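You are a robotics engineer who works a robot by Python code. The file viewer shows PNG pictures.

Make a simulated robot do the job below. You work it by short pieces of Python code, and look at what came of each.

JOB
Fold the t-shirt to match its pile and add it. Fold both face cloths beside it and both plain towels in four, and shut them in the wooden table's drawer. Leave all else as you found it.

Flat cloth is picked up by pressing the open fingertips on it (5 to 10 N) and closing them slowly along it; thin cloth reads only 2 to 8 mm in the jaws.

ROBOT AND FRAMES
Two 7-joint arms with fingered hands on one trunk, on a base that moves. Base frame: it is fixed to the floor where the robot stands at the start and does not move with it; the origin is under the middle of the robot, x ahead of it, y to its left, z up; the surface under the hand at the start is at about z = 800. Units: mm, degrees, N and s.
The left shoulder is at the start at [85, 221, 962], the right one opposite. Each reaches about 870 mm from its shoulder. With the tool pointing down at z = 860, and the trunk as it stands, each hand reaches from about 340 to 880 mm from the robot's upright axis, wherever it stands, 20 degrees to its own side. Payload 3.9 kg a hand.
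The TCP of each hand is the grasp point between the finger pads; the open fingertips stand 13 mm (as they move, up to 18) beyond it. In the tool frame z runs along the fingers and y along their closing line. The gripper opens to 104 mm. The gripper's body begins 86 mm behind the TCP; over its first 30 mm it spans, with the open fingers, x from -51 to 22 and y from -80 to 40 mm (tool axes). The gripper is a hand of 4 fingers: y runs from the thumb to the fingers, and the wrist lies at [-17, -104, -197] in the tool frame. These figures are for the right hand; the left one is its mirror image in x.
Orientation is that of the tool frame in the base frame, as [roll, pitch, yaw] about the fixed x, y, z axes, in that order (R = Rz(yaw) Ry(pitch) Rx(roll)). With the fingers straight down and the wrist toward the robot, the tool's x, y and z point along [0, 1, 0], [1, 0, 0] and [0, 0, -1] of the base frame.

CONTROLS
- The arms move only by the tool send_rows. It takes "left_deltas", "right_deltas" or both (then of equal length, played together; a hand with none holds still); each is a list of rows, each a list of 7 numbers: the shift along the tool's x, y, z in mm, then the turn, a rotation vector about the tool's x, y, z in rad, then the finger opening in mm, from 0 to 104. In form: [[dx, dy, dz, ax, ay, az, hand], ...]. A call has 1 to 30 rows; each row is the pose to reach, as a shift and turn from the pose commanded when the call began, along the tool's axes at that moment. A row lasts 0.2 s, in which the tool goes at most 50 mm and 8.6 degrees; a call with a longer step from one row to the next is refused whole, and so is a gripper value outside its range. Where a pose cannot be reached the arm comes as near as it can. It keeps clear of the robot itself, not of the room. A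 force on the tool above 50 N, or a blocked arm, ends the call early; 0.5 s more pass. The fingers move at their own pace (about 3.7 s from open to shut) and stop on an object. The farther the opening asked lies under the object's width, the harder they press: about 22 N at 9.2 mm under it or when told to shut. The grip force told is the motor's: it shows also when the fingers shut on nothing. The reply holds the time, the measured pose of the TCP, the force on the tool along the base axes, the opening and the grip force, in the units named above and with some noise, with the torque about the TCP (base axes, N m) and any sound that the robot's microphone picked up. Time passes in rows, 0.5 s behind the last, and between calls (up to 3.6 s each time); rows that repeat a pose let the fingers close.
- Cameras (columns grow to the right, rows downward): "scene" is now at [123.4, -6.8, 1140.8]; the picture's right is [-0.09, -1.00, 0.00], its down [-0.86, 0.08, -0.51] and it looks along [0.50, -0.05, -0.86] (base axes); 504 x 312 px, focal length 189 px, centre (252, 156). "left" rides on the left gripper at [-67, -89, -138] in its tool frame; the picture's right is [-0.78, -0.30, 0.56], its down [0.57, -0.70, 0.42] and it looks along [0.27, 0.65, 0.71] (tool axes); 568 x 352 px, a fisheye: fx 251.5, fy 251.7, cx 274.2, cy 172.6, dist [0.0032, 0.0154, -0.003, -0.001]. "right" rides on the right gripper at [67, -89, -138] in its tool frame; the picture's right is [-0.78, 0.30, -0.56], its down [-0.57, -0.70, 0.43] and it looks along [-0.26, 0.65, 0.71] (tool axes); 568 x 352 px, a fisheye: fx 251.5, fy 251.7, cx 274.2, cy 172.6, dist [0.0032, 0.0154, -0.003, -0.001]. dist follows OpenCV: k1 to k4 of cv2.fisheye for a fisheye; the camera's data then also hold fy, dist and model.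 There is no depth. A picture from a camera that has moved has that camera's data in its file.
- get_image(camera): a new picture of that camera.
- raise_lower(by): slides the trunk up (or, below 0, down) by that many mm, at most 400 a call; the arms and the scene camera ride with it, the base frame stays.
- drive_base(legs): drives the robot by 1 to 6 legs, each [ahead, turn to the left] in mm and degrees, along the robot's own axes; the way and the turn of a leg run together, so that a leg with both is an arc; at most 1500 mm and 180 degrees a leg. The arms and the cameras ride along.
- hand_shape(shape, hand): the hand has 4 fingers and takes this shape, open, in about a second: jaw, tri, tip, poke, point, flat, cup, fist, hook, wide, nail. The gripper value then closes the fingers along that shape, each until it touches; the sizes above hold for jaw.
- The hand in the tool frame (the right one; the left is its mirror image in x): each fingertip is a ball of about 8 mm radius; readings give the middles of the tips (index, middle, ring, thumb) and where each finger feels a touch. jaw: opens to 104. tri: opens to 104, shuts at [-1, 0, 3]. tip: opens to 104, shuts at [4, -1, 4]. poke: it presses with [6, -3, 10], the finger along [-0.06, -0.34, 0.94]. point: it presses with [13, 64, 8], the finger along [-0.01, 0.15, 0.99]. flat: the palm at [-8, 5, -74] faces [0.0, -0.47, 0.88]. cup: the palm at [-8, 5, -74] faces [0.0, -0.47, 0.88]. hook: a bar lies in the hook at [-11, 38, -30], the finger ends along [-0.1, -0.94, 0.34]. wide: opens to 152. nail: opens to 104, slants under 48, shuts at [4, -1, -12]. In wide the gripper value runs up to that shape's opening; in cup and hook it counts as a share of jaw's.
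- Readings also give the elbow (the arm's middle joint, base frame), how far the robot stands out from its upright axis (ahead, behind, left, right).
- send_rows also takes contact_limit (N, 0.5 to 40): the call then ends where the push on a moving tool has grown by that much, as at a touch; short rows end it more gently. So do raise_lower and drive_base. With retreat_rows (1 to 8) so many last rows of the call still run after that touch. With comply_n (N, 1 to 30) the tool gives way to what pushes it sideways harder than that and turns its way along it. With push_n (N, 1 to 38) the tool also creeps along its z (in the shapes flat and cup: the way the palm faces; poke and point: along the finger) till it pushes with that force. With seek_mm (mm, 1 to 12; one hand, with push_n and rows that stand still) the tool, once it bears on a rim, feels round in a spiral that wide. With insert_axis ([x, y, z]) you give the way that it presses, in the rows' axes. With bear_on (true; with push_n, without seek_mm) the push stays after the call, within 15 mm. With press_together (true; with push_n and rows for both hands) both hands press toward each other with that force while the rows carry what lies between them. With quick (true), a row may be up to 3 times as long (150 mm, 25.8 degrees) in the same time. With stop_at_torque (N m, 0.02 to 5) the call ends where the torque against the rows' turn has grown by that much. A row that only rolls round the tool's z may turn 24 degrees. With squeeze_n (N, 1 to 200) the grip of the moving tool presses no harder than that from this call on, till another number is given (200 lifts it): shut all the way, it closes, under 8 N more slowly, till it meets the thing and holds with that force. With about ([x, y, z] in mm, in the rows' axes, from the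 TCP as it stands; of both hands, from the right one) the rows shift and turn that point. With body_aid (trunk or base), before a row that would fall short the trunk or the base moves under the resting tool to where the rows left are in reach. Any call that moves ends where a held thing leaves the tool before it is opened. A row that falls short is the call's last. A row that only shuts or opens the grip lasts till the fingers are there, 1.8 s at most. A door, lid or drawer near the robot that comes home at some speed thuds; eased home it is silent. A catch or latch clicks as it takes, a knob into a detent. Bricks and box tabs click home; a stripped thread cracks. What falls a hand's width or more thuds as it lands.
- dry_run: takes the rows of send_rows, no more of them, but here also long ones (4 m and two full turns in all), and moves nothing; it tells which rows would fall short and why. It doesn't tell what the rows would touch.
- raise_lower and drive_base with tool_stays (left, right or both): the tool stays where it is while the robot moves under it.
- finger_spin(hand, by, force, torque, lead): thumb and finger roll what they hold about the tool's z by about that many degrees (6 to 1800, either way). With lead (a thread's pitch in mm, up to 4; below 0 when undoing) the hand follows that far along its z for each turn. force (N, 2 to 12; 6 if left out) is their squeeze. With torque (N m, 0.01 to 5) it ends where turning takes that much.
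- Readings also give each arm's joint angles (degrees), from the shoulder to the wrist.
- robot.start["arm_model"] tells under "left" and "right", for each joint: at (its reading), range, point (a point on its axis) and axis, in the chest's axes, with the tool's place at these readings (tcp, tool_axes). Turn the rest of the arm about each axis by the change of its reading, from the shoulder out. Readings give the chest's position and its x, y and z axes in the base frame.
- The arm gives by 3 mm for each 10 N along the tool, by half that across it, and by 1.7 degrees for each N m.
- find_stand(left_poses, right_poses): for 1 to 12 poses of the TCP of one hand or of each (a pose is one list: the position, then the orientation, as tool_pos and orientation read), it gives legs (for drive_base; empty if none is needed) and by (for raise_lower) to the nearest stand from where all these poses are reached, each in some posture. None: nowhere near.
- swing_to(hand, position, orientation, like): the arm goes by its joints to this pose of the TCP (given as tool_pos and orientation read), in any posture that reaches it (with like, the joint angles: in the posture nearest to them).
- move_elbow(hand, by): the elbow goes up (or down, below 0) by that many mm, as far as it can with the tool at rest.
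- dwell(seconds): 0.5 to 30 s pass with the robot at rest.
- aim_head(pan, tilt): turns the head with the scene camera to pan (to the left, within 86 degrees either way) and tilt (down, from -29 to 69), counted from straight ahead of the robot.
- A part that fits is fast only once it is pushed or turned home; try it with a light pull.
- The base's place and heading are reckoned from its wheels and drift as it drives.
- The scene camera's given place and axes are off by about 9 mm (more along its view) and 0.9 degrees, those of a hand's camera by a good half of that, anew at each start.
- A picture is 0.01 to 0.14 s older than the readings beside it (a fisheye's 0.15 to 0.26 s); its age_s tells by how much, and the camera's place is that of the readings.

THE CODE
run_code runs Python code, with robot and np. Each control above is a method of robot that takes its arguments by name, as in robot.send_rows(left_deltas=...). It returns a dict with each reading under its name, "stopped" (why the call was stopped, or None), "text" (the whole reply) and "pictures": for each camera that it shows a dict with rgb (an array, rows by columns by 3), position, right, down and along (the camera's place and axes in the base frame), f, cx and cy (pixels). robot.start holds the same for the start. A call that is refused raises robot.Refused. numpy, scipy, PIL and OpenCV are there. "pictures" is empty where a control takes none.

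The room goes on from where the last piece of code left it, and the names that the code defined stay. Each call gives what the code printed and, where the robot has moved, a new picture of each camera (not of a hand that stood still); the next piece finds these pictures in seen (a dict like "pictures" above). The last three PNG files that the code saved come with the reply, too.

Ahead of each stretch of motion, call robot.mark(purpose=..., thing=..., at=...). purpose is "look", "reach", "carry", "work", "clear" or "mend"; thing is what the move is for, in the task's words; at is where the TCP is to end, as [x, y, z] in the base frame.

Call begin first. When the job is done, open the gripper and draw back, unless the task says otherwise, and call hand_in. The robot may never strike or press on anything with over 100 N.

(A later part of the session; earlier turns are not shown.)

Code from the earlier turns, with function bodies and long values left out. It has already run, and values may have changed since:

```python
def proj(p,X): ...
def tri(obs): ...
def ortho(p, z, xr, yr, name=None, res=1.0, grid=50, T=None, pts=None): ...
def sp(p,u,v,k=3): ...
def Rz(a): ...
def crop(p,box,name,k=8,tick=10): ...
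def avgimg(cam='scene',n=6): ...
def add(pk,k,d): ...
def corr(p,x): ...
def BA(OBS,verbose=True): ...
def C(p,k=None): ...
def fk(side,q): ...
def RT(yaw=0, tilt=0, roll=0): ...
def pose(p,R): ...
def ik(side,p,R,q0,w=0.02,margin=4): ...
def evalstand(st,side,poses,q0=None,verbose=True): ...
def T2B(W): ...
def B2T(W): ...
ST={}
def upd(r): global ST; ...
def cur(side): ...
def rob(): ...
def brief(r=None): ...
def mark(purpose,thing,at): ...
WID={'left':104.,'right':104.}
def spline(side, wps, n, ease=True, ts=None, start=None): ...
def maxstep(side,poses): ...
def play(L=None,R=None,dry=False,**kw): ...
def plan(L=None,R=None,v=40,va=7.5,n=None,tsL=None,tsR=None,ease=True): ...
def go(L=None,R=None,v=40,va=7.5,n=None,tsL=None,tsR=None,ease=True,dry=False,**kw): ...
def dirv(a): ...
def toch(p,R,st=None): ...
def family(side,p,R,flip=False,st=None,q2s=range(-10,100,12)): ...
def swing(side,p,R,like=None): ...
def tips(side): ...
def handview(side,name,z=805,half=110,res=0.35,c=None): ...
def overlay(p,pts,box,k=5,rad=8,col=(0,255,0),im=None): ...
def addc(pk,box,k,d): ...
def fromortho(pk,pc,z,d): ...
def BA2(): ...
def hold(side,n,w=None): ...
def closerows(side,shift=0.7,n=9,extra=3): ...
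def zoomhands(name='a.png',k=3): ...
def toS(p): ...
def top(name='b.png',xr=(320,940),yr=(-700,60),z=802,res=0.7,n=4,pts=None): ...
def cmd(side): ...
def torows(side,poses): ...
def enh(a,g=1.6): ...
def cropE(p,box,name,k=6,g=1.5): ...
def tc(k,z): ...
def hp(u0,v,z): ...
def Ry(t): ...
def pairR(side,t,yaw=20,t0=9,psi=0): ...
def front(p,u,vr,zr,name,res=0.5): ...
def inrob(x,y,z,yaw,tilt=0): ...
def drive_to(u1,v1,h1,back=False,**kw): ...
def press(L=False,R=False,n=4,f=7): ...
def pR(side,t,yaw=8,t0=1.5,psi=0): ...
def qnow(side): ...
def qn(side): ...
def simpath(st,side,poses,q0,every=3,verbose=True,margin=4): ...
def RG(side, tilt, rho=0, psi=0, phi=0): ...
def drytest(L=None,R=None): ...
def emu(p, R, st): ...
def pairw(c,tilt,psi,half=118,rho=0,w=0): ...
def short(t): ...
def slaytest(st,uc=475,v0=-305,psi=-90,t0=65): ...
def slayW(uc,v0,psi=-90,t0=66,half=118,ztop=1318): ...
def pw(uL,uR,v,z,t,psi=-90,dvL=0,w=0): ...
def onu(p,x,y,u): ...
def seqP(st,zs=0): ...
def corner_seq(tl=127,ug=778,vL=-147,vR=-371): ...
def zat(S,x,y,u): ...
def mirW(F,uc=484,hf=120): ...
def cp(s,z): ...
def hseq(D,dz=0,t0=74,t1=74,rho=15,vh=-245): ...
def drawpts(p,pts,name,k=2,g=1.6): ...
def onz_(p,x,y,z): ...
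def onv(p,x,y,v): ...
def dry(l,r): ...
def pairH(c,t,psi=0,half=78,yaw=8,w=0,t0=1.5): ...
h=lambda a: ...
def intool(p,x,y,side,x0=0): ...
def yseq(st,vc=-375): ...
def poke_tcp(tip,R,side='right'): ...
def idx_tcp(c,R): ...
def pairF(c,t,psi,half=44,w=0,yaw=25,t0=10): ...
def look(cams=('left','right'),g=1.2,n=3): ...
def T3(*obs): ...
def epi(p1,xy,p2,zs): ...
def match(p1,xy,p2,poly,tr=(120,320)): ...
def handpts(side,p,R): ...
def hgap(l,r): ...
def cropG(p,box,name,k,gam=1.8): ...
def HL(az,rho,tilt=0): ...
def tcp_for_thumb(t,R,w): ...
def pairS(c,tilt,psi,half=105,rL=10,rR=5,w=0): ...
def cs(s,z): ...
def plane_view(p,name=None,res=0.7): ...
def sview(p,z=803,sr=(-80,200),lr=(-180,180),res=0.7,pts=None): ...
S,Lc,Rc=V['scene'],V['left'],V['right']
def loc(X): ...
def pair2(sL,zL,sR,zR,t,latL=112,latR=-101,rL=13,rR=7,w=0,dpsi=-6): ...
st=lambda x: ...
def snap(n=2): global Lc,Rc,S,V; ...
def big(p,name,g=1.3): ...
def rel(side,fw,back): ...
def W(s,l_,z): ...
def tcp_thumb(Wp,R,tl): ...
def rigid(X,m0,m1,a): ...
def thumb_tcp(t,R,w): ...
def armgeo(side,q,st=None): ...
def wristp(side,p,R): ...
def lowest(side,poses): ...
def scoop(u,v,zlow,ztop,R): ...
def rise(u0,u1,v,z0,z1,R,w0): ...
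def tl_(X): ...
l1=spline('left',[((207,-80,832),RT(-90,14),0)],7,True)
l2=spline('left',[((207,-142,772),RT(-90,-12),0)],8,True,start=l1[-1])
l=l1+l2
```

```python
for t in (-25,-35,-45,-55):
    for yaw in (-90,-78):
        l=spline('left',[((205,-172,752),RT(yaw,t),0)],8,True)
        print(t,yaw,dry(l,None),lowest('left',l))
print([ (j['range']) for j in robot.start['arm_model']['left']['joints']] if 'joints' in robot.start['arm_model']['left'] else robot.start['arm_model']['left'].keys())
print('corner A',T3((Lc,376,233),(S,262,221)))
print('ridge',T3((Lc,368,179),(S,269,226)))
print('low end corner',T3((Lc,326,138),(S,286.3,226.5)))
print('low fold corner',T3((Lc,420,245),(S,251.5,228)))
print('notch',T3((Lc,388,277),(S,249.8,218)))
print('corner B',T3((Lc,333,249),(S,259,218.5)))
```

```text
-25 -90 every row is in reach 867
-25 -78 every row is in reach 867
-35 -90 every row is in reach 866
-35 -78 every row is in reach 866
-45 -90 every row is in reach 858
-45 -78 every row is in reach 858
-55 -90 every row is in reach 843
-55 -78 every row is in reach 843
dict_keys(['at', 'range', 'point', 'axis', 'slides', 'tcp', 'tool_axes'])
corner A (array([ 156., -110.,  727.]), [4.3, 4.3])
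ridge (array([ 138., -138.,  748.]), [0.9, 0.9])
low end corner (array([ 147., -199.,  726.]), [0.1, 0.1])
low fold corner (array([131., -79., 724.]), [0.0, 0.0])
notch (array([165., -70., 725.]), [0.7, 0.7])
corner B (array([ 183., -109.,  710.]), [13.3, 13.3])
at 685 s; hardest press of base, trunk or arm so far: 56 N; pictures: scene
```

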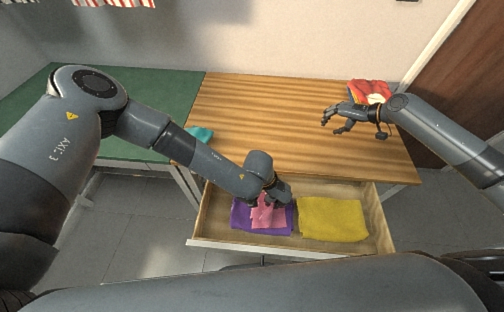

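```python
snap(6)
cropG(Lc,(230,120,440,330),'a.png',5,1.6)
cropG(Rc,(0,60,80,200),'b.png',7,1.0)
cropG(S,(235,180,300,240),'c.png',14,1.6)
```

```text
at 685 s; hardest press of base, trunk or arm so far: 56 N; pictures: a.png, b.png, c.png
```

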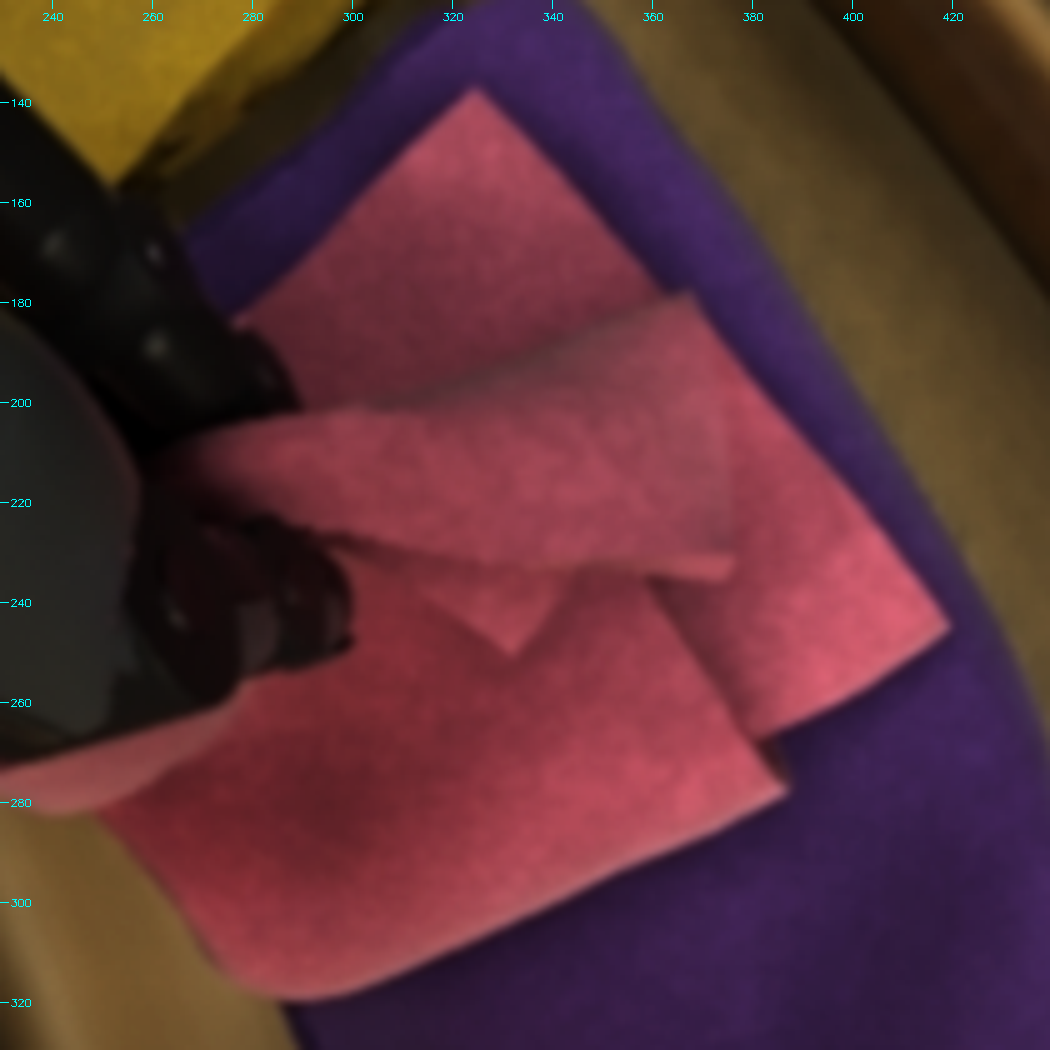

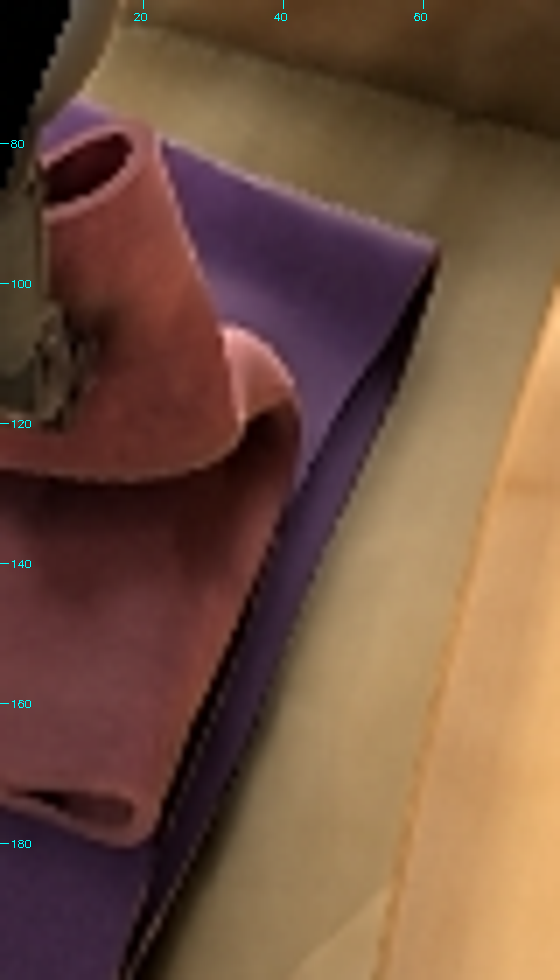

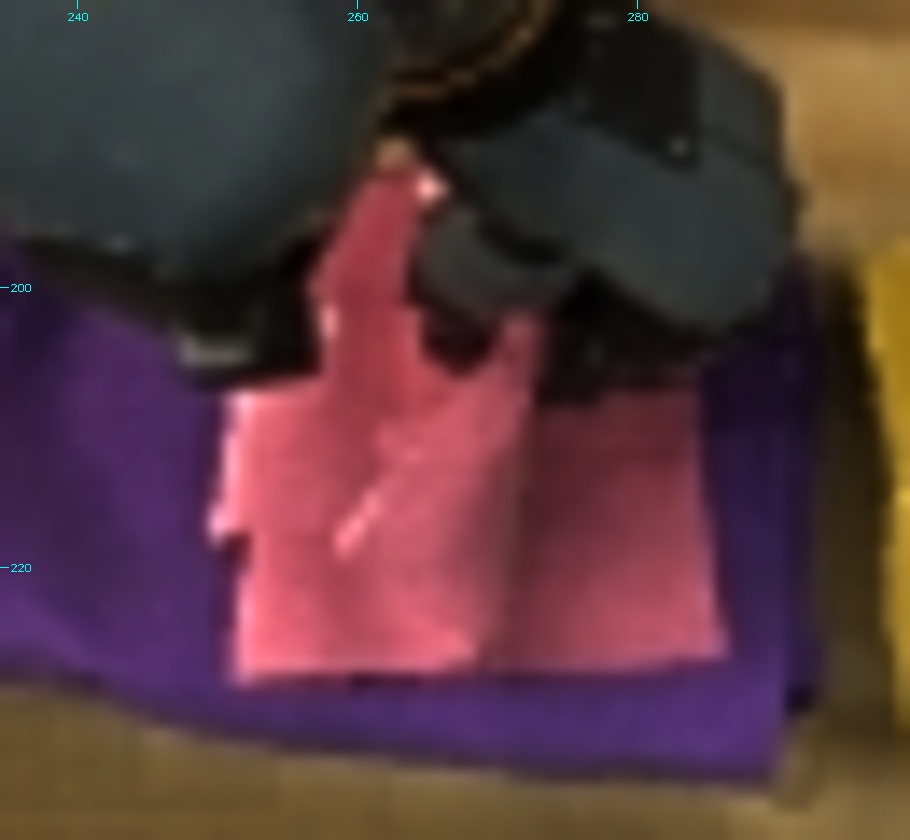

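```python
mark('work','face cloths',(205,-172,753))
l=spline('left',[((205,-172,753),RT(-86,-48),0)],8,True)
print(maxstep('left',l),lowest('left',l),dry(l,None))
play(l,None); brief()
snap(4); cropG(S,(235,170,320,245),'c.png',11,1.5); big(Lc,'a.png',1.2); cropG(Rc,(0,40,100,220),'b.png',5,1.0)
```

```text
(np.float64(5.5641283869365905), np.float64(5.863668725094622)) 855 every row is in reach
t 686.6 stopped None rob [-155.6 -101.5   10.6 1200.3]
  l [ 205.4 -171.6  753.5] z [-0.05, 0.74, -0.67] yaw -86.1 F [0.0, 0.2, -0.4] w 0.0 g 21.9 q [88, -7, -108, 79, 88, -67, 8] elb [ 163.   41. 1158.]
  r [ 471.  -335.7  906.1] z [0.17, 0.26, -0.95] yaw 55.1 F [1.3, -1.0, 0.1] w 34.8 g 0.0 q [8, 72, -13, 102, 106, -42, -42] elb [  56. -566. 1110.]
   | left joints allow a turn about the tool's z of: [30.0, -30.0]
   | hardest press of base, trunk or arm so far: 56 N
   | stops so far: 1
at 687 s; hardest press of base, trunk or arm so far: 56 N; pictures: scene, left, c.png, a.png, b.png
```

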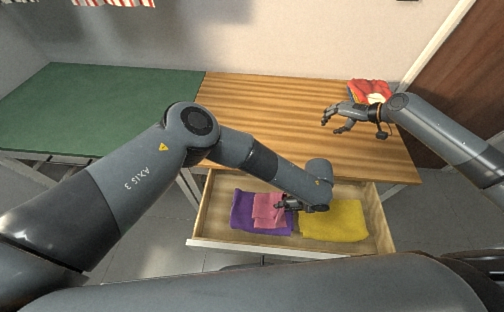

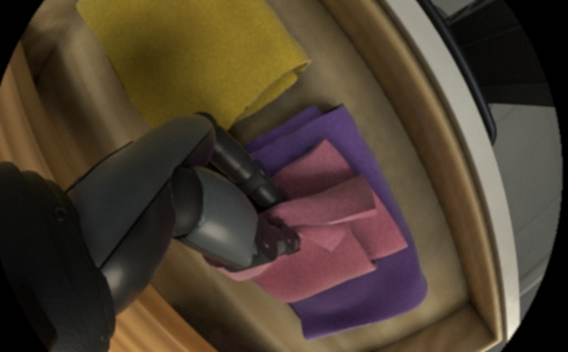

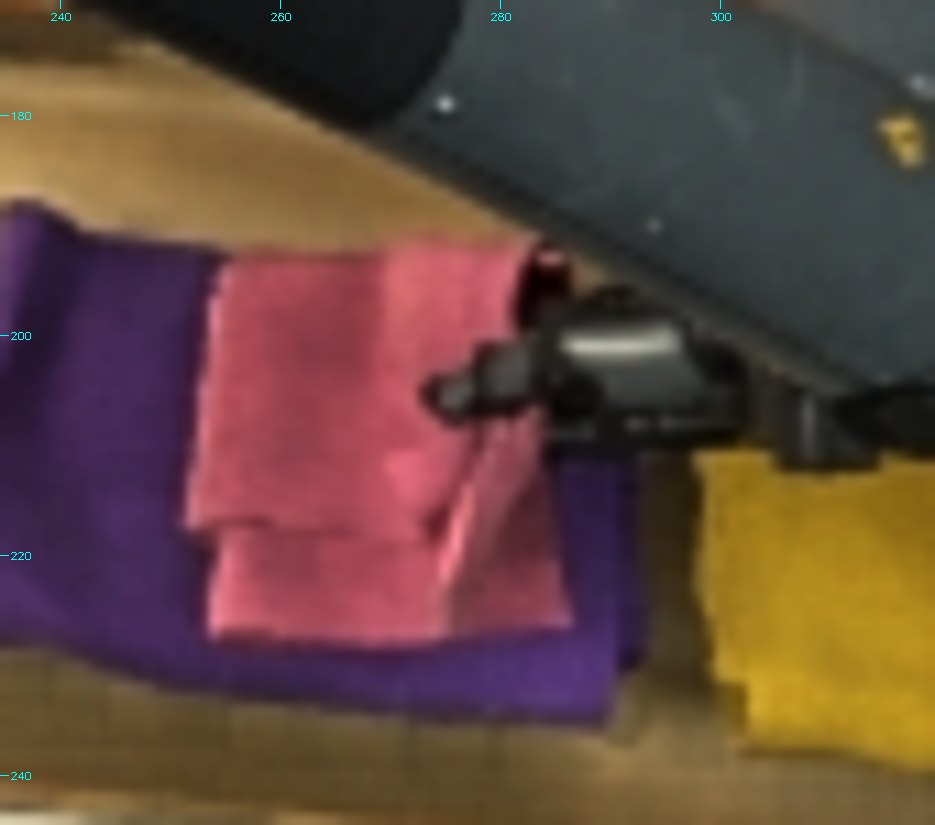

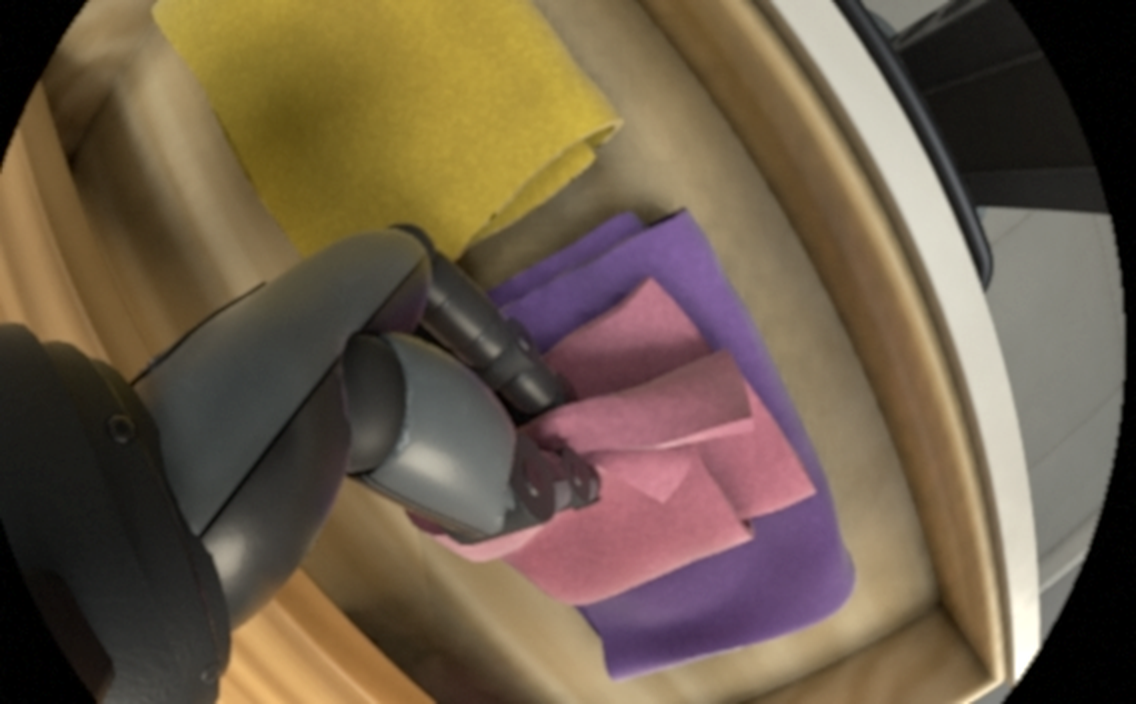

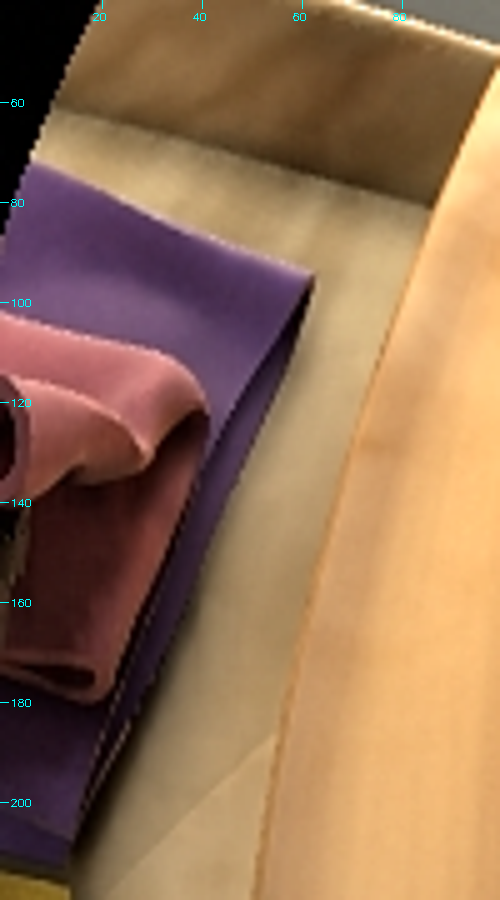

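```python
mark('clear','face cloths',(205,-232,830))
l1=spline('left',[((205,-178,759),RT(-86,-47),32)],7,False)
l2=spline('left',[((205,-212,768),RT(-88,-40),36),((205,-232,830),RT(-90,-12),40)],12,True,start=l1[-1])
l=l1+l2
print(maxstep('left',l),lowest('left',l),dry(l,None))
play(l,None); brief()
snap(4); cropG(S,(225,170,310,245),'c.png',11,1.5); big(Lc,'a.png',1.2); cropG(Rc,(0,40,100,220),'b.png',5,1.0)
```

```text
(np.float64(13.098117989166644), np.float64(3.8416350938376596)) 857 every row is in reach
t 690.9 stopped None rob [-155.6 -101.5   10.6 1201.4]
  l [ 204.3 -232.   829.8] z [-0.0, 0.2, -0.98] yaw -89.9 F [-0.5, 0.0, -0.5] w 40.0 g 0.1 q [66, 15, -86, 105, 62, -58, 4] elb [ 151.  172. 1093.]
  r [ 470.8 -335.3  905.9] z [0.17, 0.26, -0.95] yaw 55.1 F [1.3, -0.7, -0.3] w 34.8 g 0.1 q [8, 72, -13, 102, 106, -42, -43] elb [  56. -566. 1110.]
   | left joints allow a turn about the tool's z of: [80.0, -120.0]
   | hardest press of base, trunk or arm so far: 56 N
   | stops so far: 1
at 691 s; hardest press of base, trunk or arm so far: 56 N; pictures: scene, left, c.png, a.png, b.png
```

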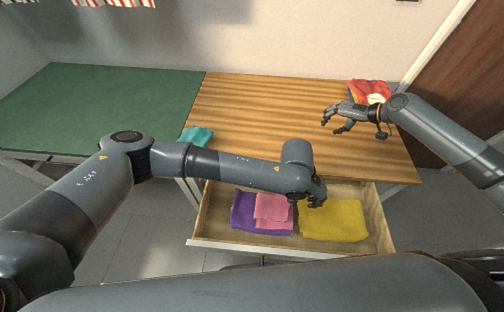

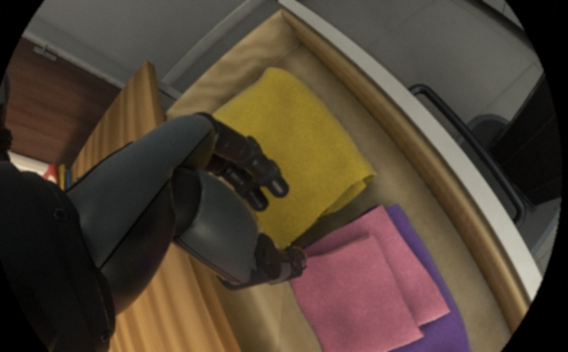

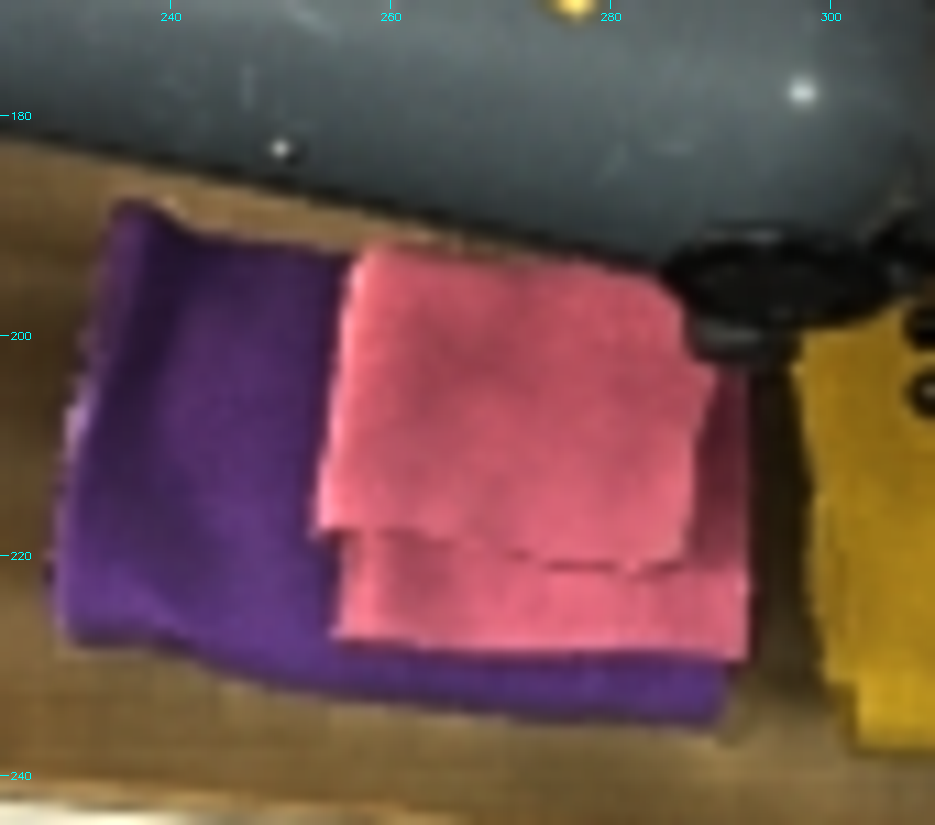

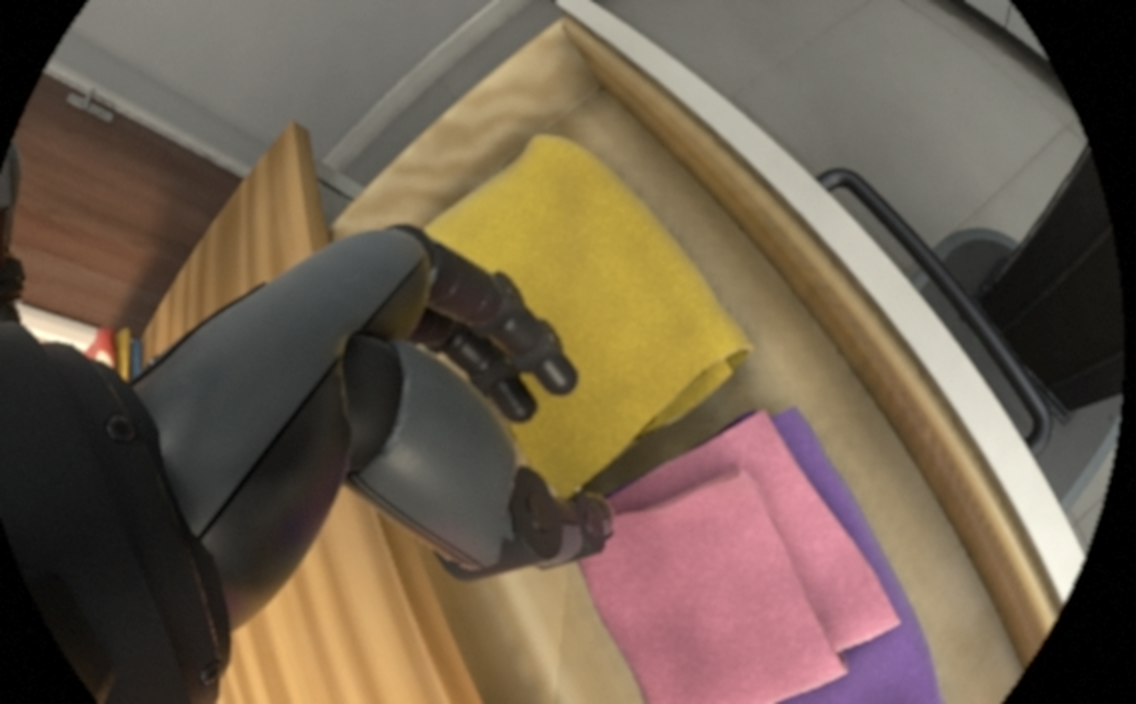

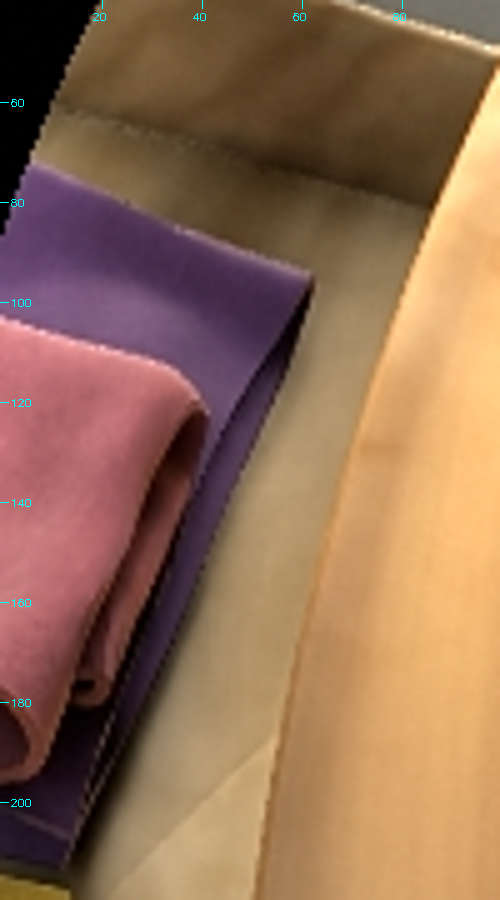

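```python
print('inner top corner',T3((Lc,382,205.5),(S,292.5,229.5)))
print('outer top corner',T3((Lc,372,236),(S,286.3,220.8)))
print('inner fold corner',T3((Lc,450,312),(S,254.8,227.5)))
print('outer fold corner',T3((Lc,423,335),(S,253.3,217.8)))
print('far fold corner',T3((Rc,38,115),(S,257,192)))
cropG(S,(170,110,230,160),'a.png',14,1.3)
cropG(Rc,(120,0,200,65),'b.png',12,1.3)
```

```text
inner top corner (array([ 137., -219.,  730.]), [0.2, 0.2])
outer top corner (array([ 161., -197.,  744.]), [0.6, 0.6])
inner fold corner (array([133., -90., 725.]), [0.7, 0.7])
outer fold corner (array([167., -82., 722.]), [1.0, 1.0])
far fold corner (array([267., -87., 731.]), [3.1, 3.1])
at 691 s; hardest press of base, trunk or arm so far: 56 N; pictures: a.png, b.png
```

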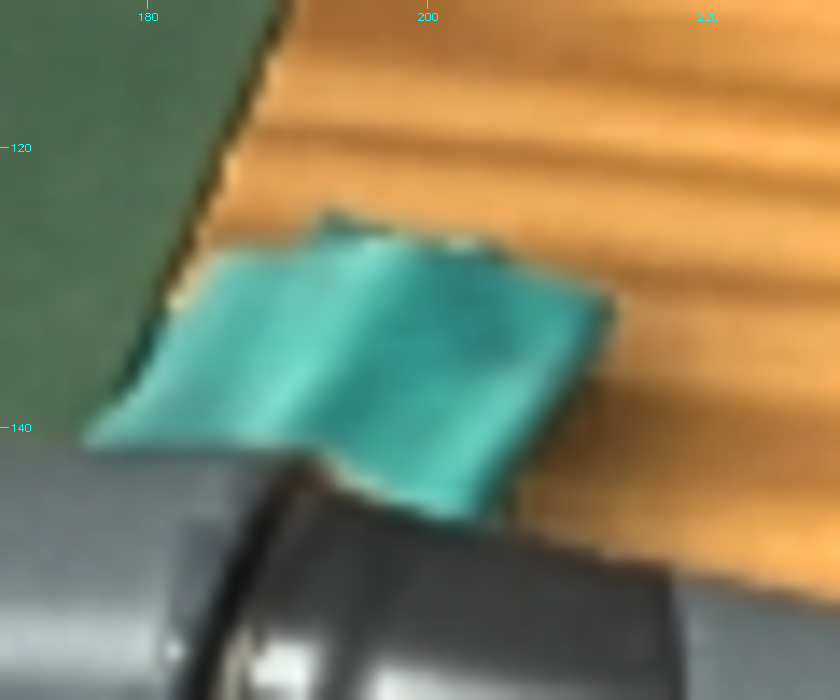

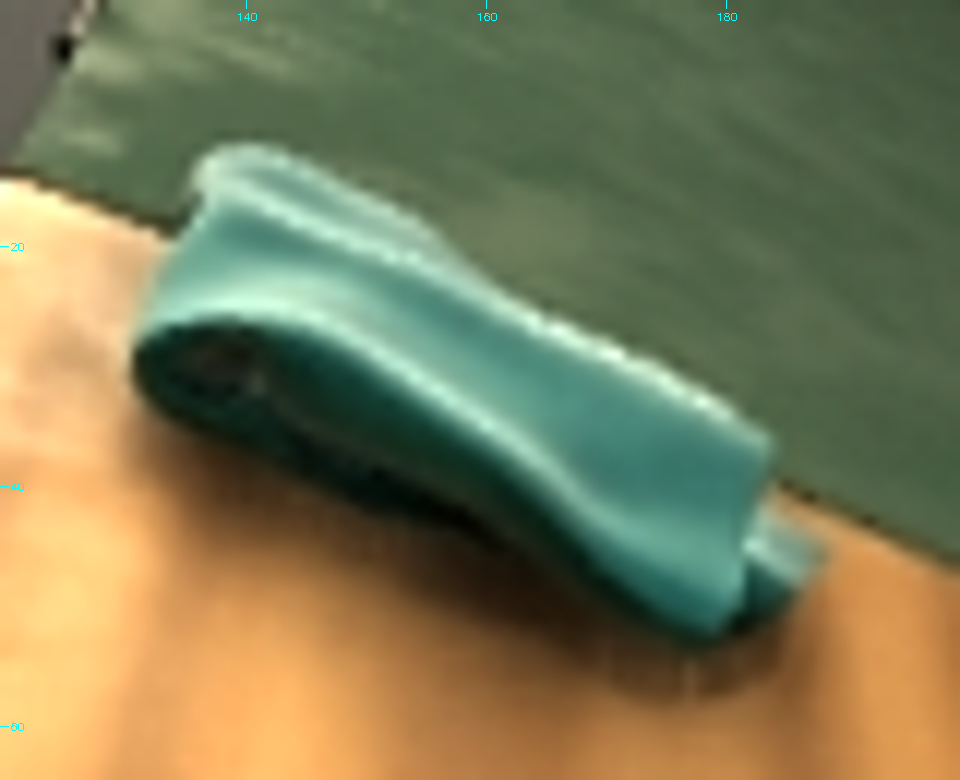

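```python
mark('reach','face cloths',(395,180,885))
l,_=plan([((250,-120,890),RT(-72,0),32),((395,180,885),RT(0,5),18)],None,v=42,va=7.5)
print(len(l),lowest('left',l),dry(l,None))
```

```text
18 944 every row is in reach
at 691 s; hardest press of base, trunk or arm so far: 56 N; pictures: scene
```

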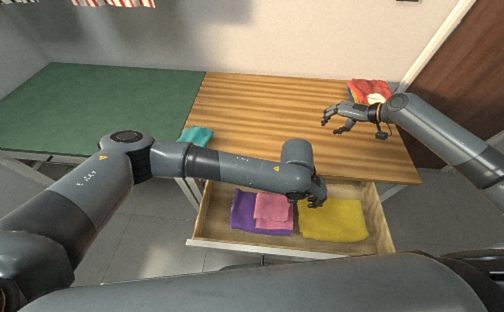

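```python
play(l,None); brief()
snap(4); cropG(S,(160,105,230,165),'a.png',12,1.3); big(Lc,'b.png',1.2)
ortho(S,820,(310,560),(60,310),'c.png',T=T2B,res=0.4)
```

```text
t 694.9 stopped None rob [-155.6 -101.5   10.6 1201.3]
  l [395.5 180.1 886. ] z [0.09, 0.0, -1.0] yaw 0.1 F [-0.4, -0.1, -0.4] w 19.2 g 0.0 q [37, 64, -57, 115, 29, -54, 60] elb [ -19.  385. 1107.]
  r [ 471.  -335.3  905.8] z [0.17, 0.26, -0.95] yaw 55.1 F [1.4, -0.9, -0.2] w 34.8 g 0.1 q [8, 72, -13, 102, 106, -42, -43] elb [  56. -567. 1111.]
   | left joints allow a turn about the tool's z of: [210.0, -120.0]
   | hardest press of base, trunk or arm so far: 56 N
   | stops so far: 1
at 695 s; hardest press of base, trunk or arm so far: 56 N; pictures: scene, left, a.png, b.png, c.png
```

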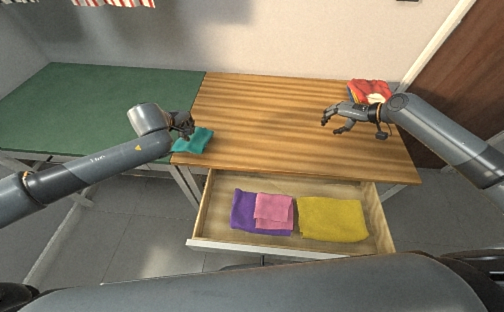

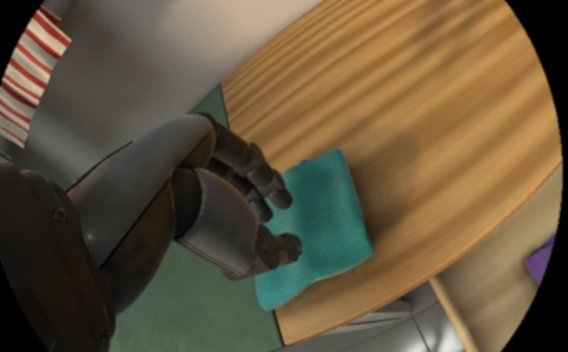

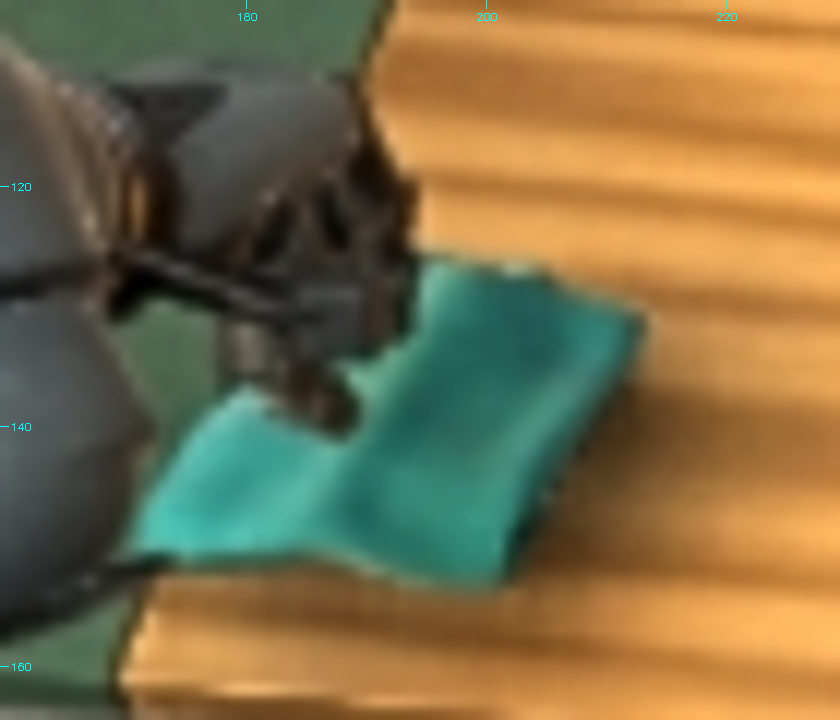

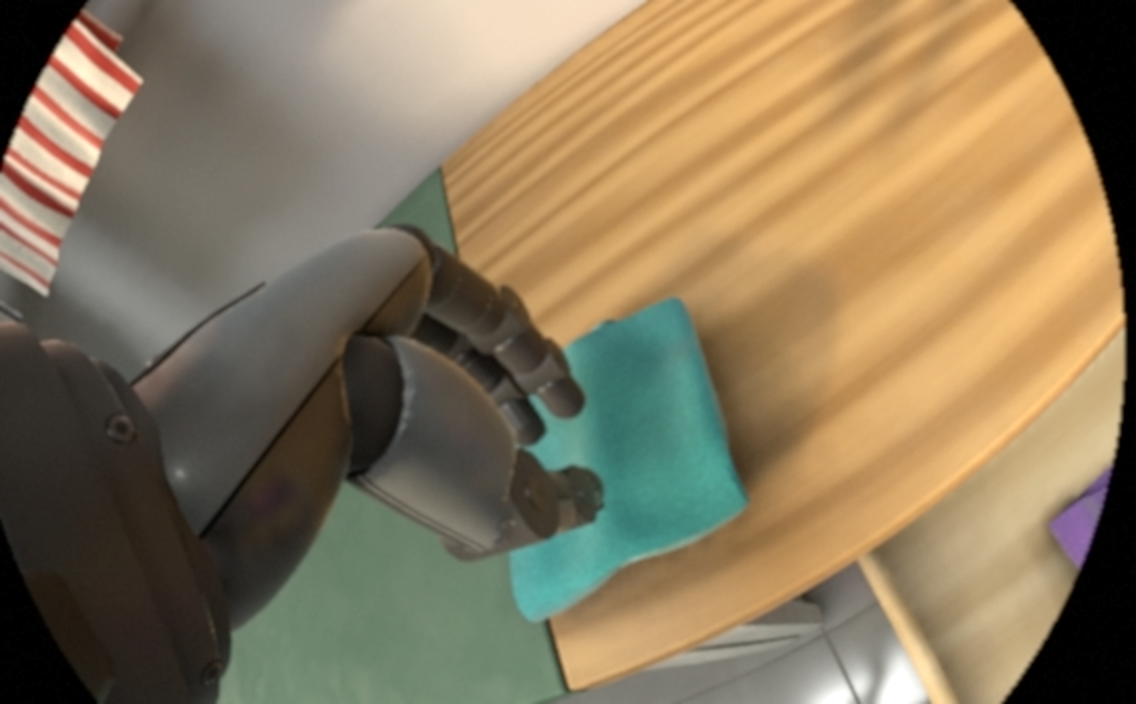

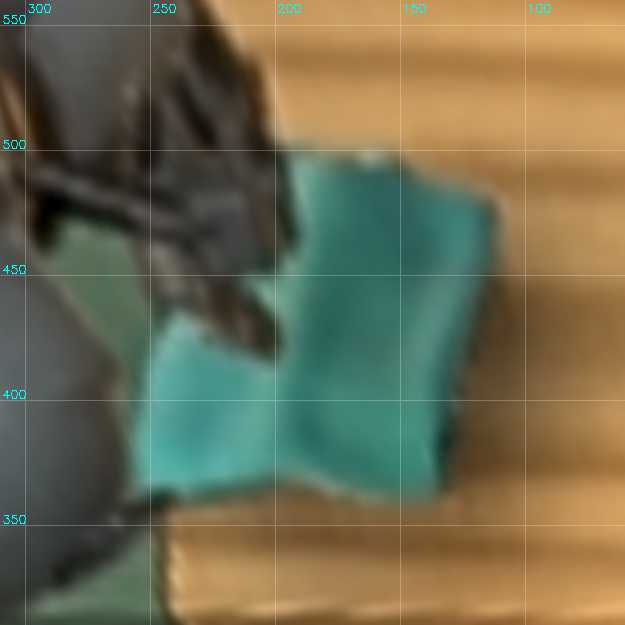

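```python
snap(8)
cropG(Lc,(235,130,400,325),'a.png',5,1.3)
cropG(Rc,(120,0,200,65),'b.png',12,0.8)
print('tube end',T3((Lc,340,150),(S,213.3,130.6),(Rc,179,51)))
print('loop right',T3((Lc,373,251),(S,201.5,153),(Rc,131.5,28)))
print('loop left',T3((Lc,265,309),(S,171,150)))
print('loop mid',T3((Lc,308,286),(S,186,150.3)))
for xy in [(178,52),(170,50),(160,44),(150,41),(140,37),(133,33),(188,46),(183,51)]:
    print(xy,onz_(Rc,*xy,803).round(), onz_(Rc,*xy,812).round())
```

```text
tube end (array([483., 116., 818.]), [5.0, 2.2, 5.0])
loop right (array([369., 138., 818.]), [3.5, 4.0, 5.8])
loop left (array([362., 249., 826.]), [0.7, 0.7])
loop mid (array([361., 192., 835.]), [3.5, 3.5])
(178, 52) [497. 158. 803.] [490. 133. 812.]
(170, 50) [476. 150. 803.] [470. 126. 812.]
(160, 44) [450. 162. 803.] [446. 137. 812.]
(150, 41) [425. 156. 803.] [422. 131. 812.]
(140, 37) [400. 156. 803.] [398. 132. 812.]
(133, 33) [383. 164. 803.] [381. 139. 812.]
(188, 46) [531. 229. 803.] [523. 201. 812.]
(183, 51) [512. 178. 803.] [505. 152. 812.]
at 695 s; hardest press of base, trunk or arm so far: 56 N; pictures: a.png, b.png
```

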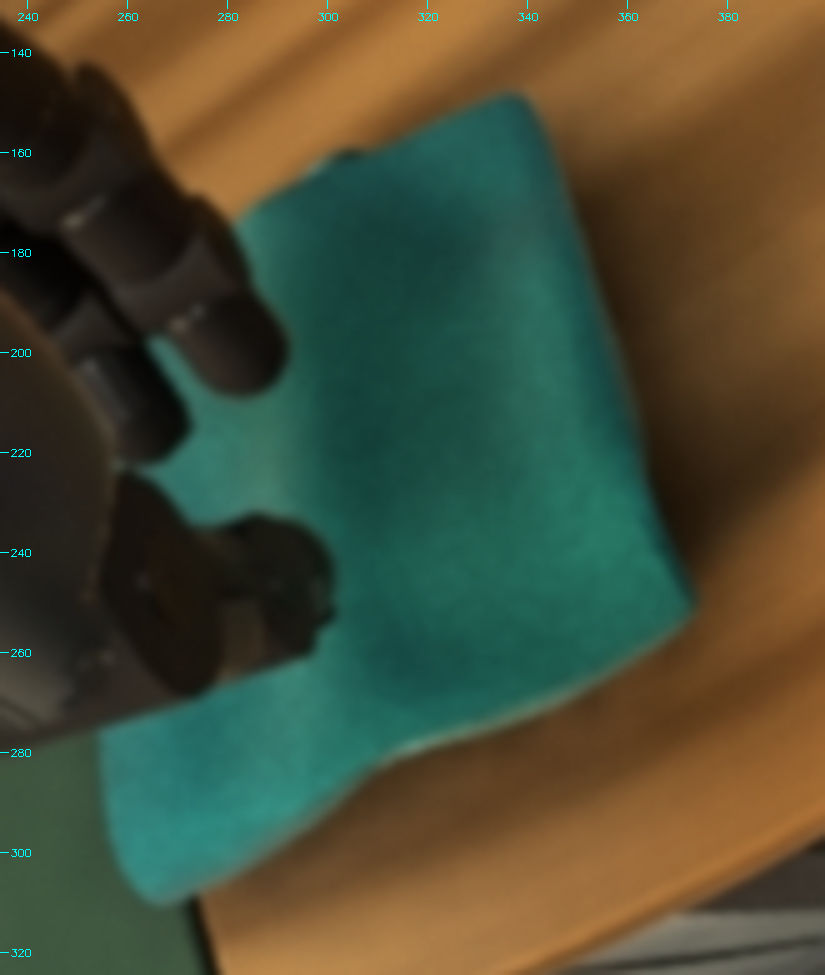

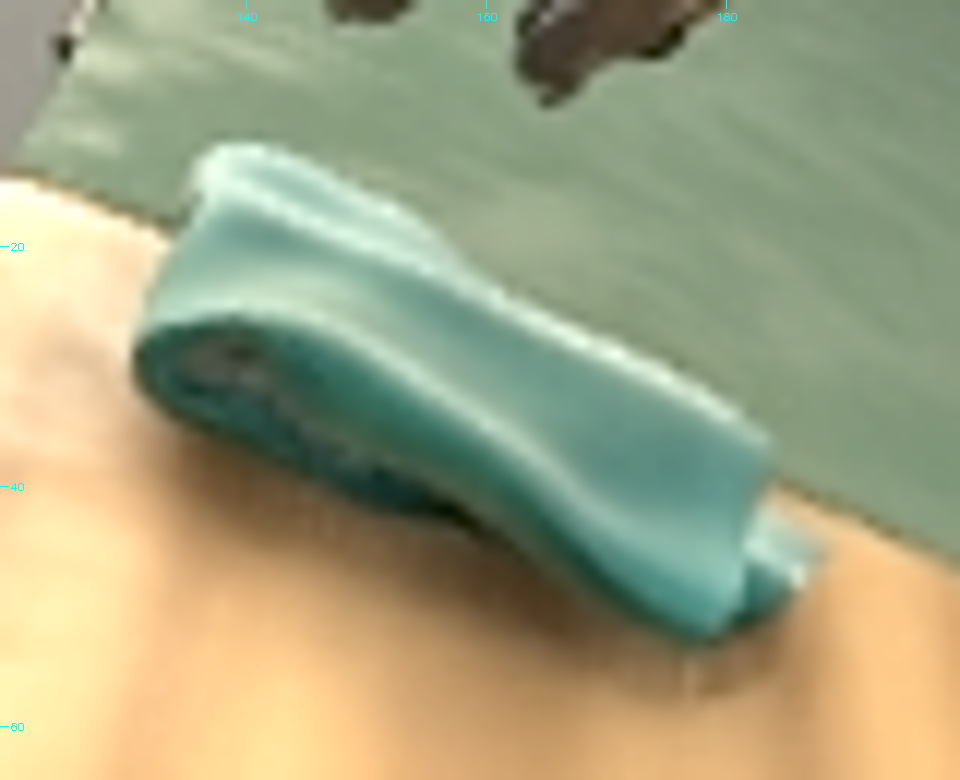

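```python
for xy,z in [((184.5,127.3),810),((195,126.3),832),((192.5,124.5),808),((204,126.5),815),((213.5,130.5),815),((176,141),810)]:
    print(xy,onz_(S,*xy,z).round())
mark('reach','face cloths',(520,165,868))
upd(robot.hand_shape(shape='poke',hand='left'))
print(ST['left_fingertips'],ST['left_opening'] if 'left_opening' in ST else [k for k in ST if 'left' in k])
```

```text
(184.5, 127.3) [497. 242. 810.]
(195, 126.3) [487. 188. 832.]
(192.5, 124.5) [518. 213. 808.]
(204, 126.5) [505. 158. 815.]
(213.5, 130.5) [486. 113. 815.]
(176, 141) [420. 254. 810.]
[[-5.8, -6.8, -0.2], [11.2, -4.4, -40.4], [30.7, -7.7, -48.6], [-17.8, 4.0, -32.7]] ['left_tool_pos', 'left_orientation', 'left_contact_force', 'left_wrist_torque', 'left_width', 'left_finger_force', 'left_shape', 'left_fingertips', 'left_joint angles', 'left_elbow', 'trunk travel left (down, up)']
at 696 s; hardest press of base, trunk or arm so far: 56 N; pictures: scene, left
```

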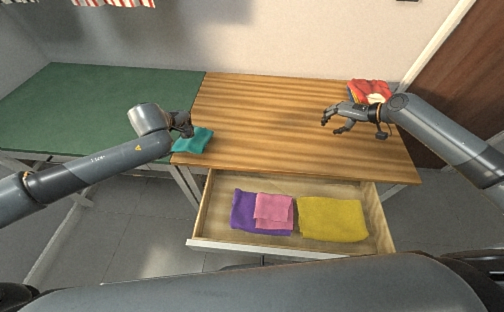

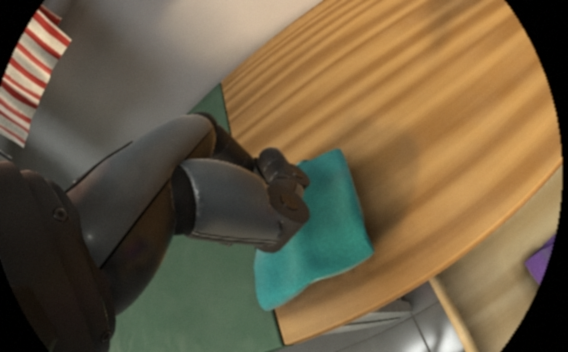

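```python
print(ST['left_width'],WID)
WID['left']=104
l,_=plan([((530,200,866),RT(0,0),104)],None,v=35)
print(len(l),dry(l,None))
play(l,None); brief(); print(ST['left_width'],ST['left_fingertips'])
snap(8); cropG(Lc,(250,150,420,340),'a.png',5,1.3); cropG(Rc,(120,0,200,65),'b.png',12,0.8)
ortho(Lc,812,(400,560),(90,270),'c.png',T=T2B,res=0.22,grid=20)
```

```text
0.0 {'left': np.float64(18.0), 'right': np.float64(34.0)}
6 every row is in reach
t 698.2 stopped None rob [-155.6 -101.5   10.6 1202.5]
  l [529.7 199.  865.6] z [-0.0, 0.0, -1.0] yaw -0.1 F [-0.8, -0.2, -0.2] w 0.0 g 0.1 q [55, 44, -62, 76, 48, -50, 40] elb [  89.  309. 1105.]
  r [ 471.1 -335.5  905.6] z [0.17, 0.26, -0.95] yaw 55.1 F [1.4, -1.0, -0.2] w 34.8 g 0.0 q [8, 72, -14, 102, 106, -42, -43] elb [  57. -567. 1111.]
   | left joints allow a turn about the tool's z of: [50.0, -80.0]
   | hardest press of base, trunk or arm so far: 56 N
   | stops so far: 1
0.0 [[-6.5, 3.1, 4.0], [11.3, -3.7, -46.0], [29.9, -7.5, -53.6], [-12.8, -6.8, -39.6]]
at 698 s; hardest press of base, trunk or arm so far: 56 N; pictures: scene, left, a.png, b.png, c.png
```

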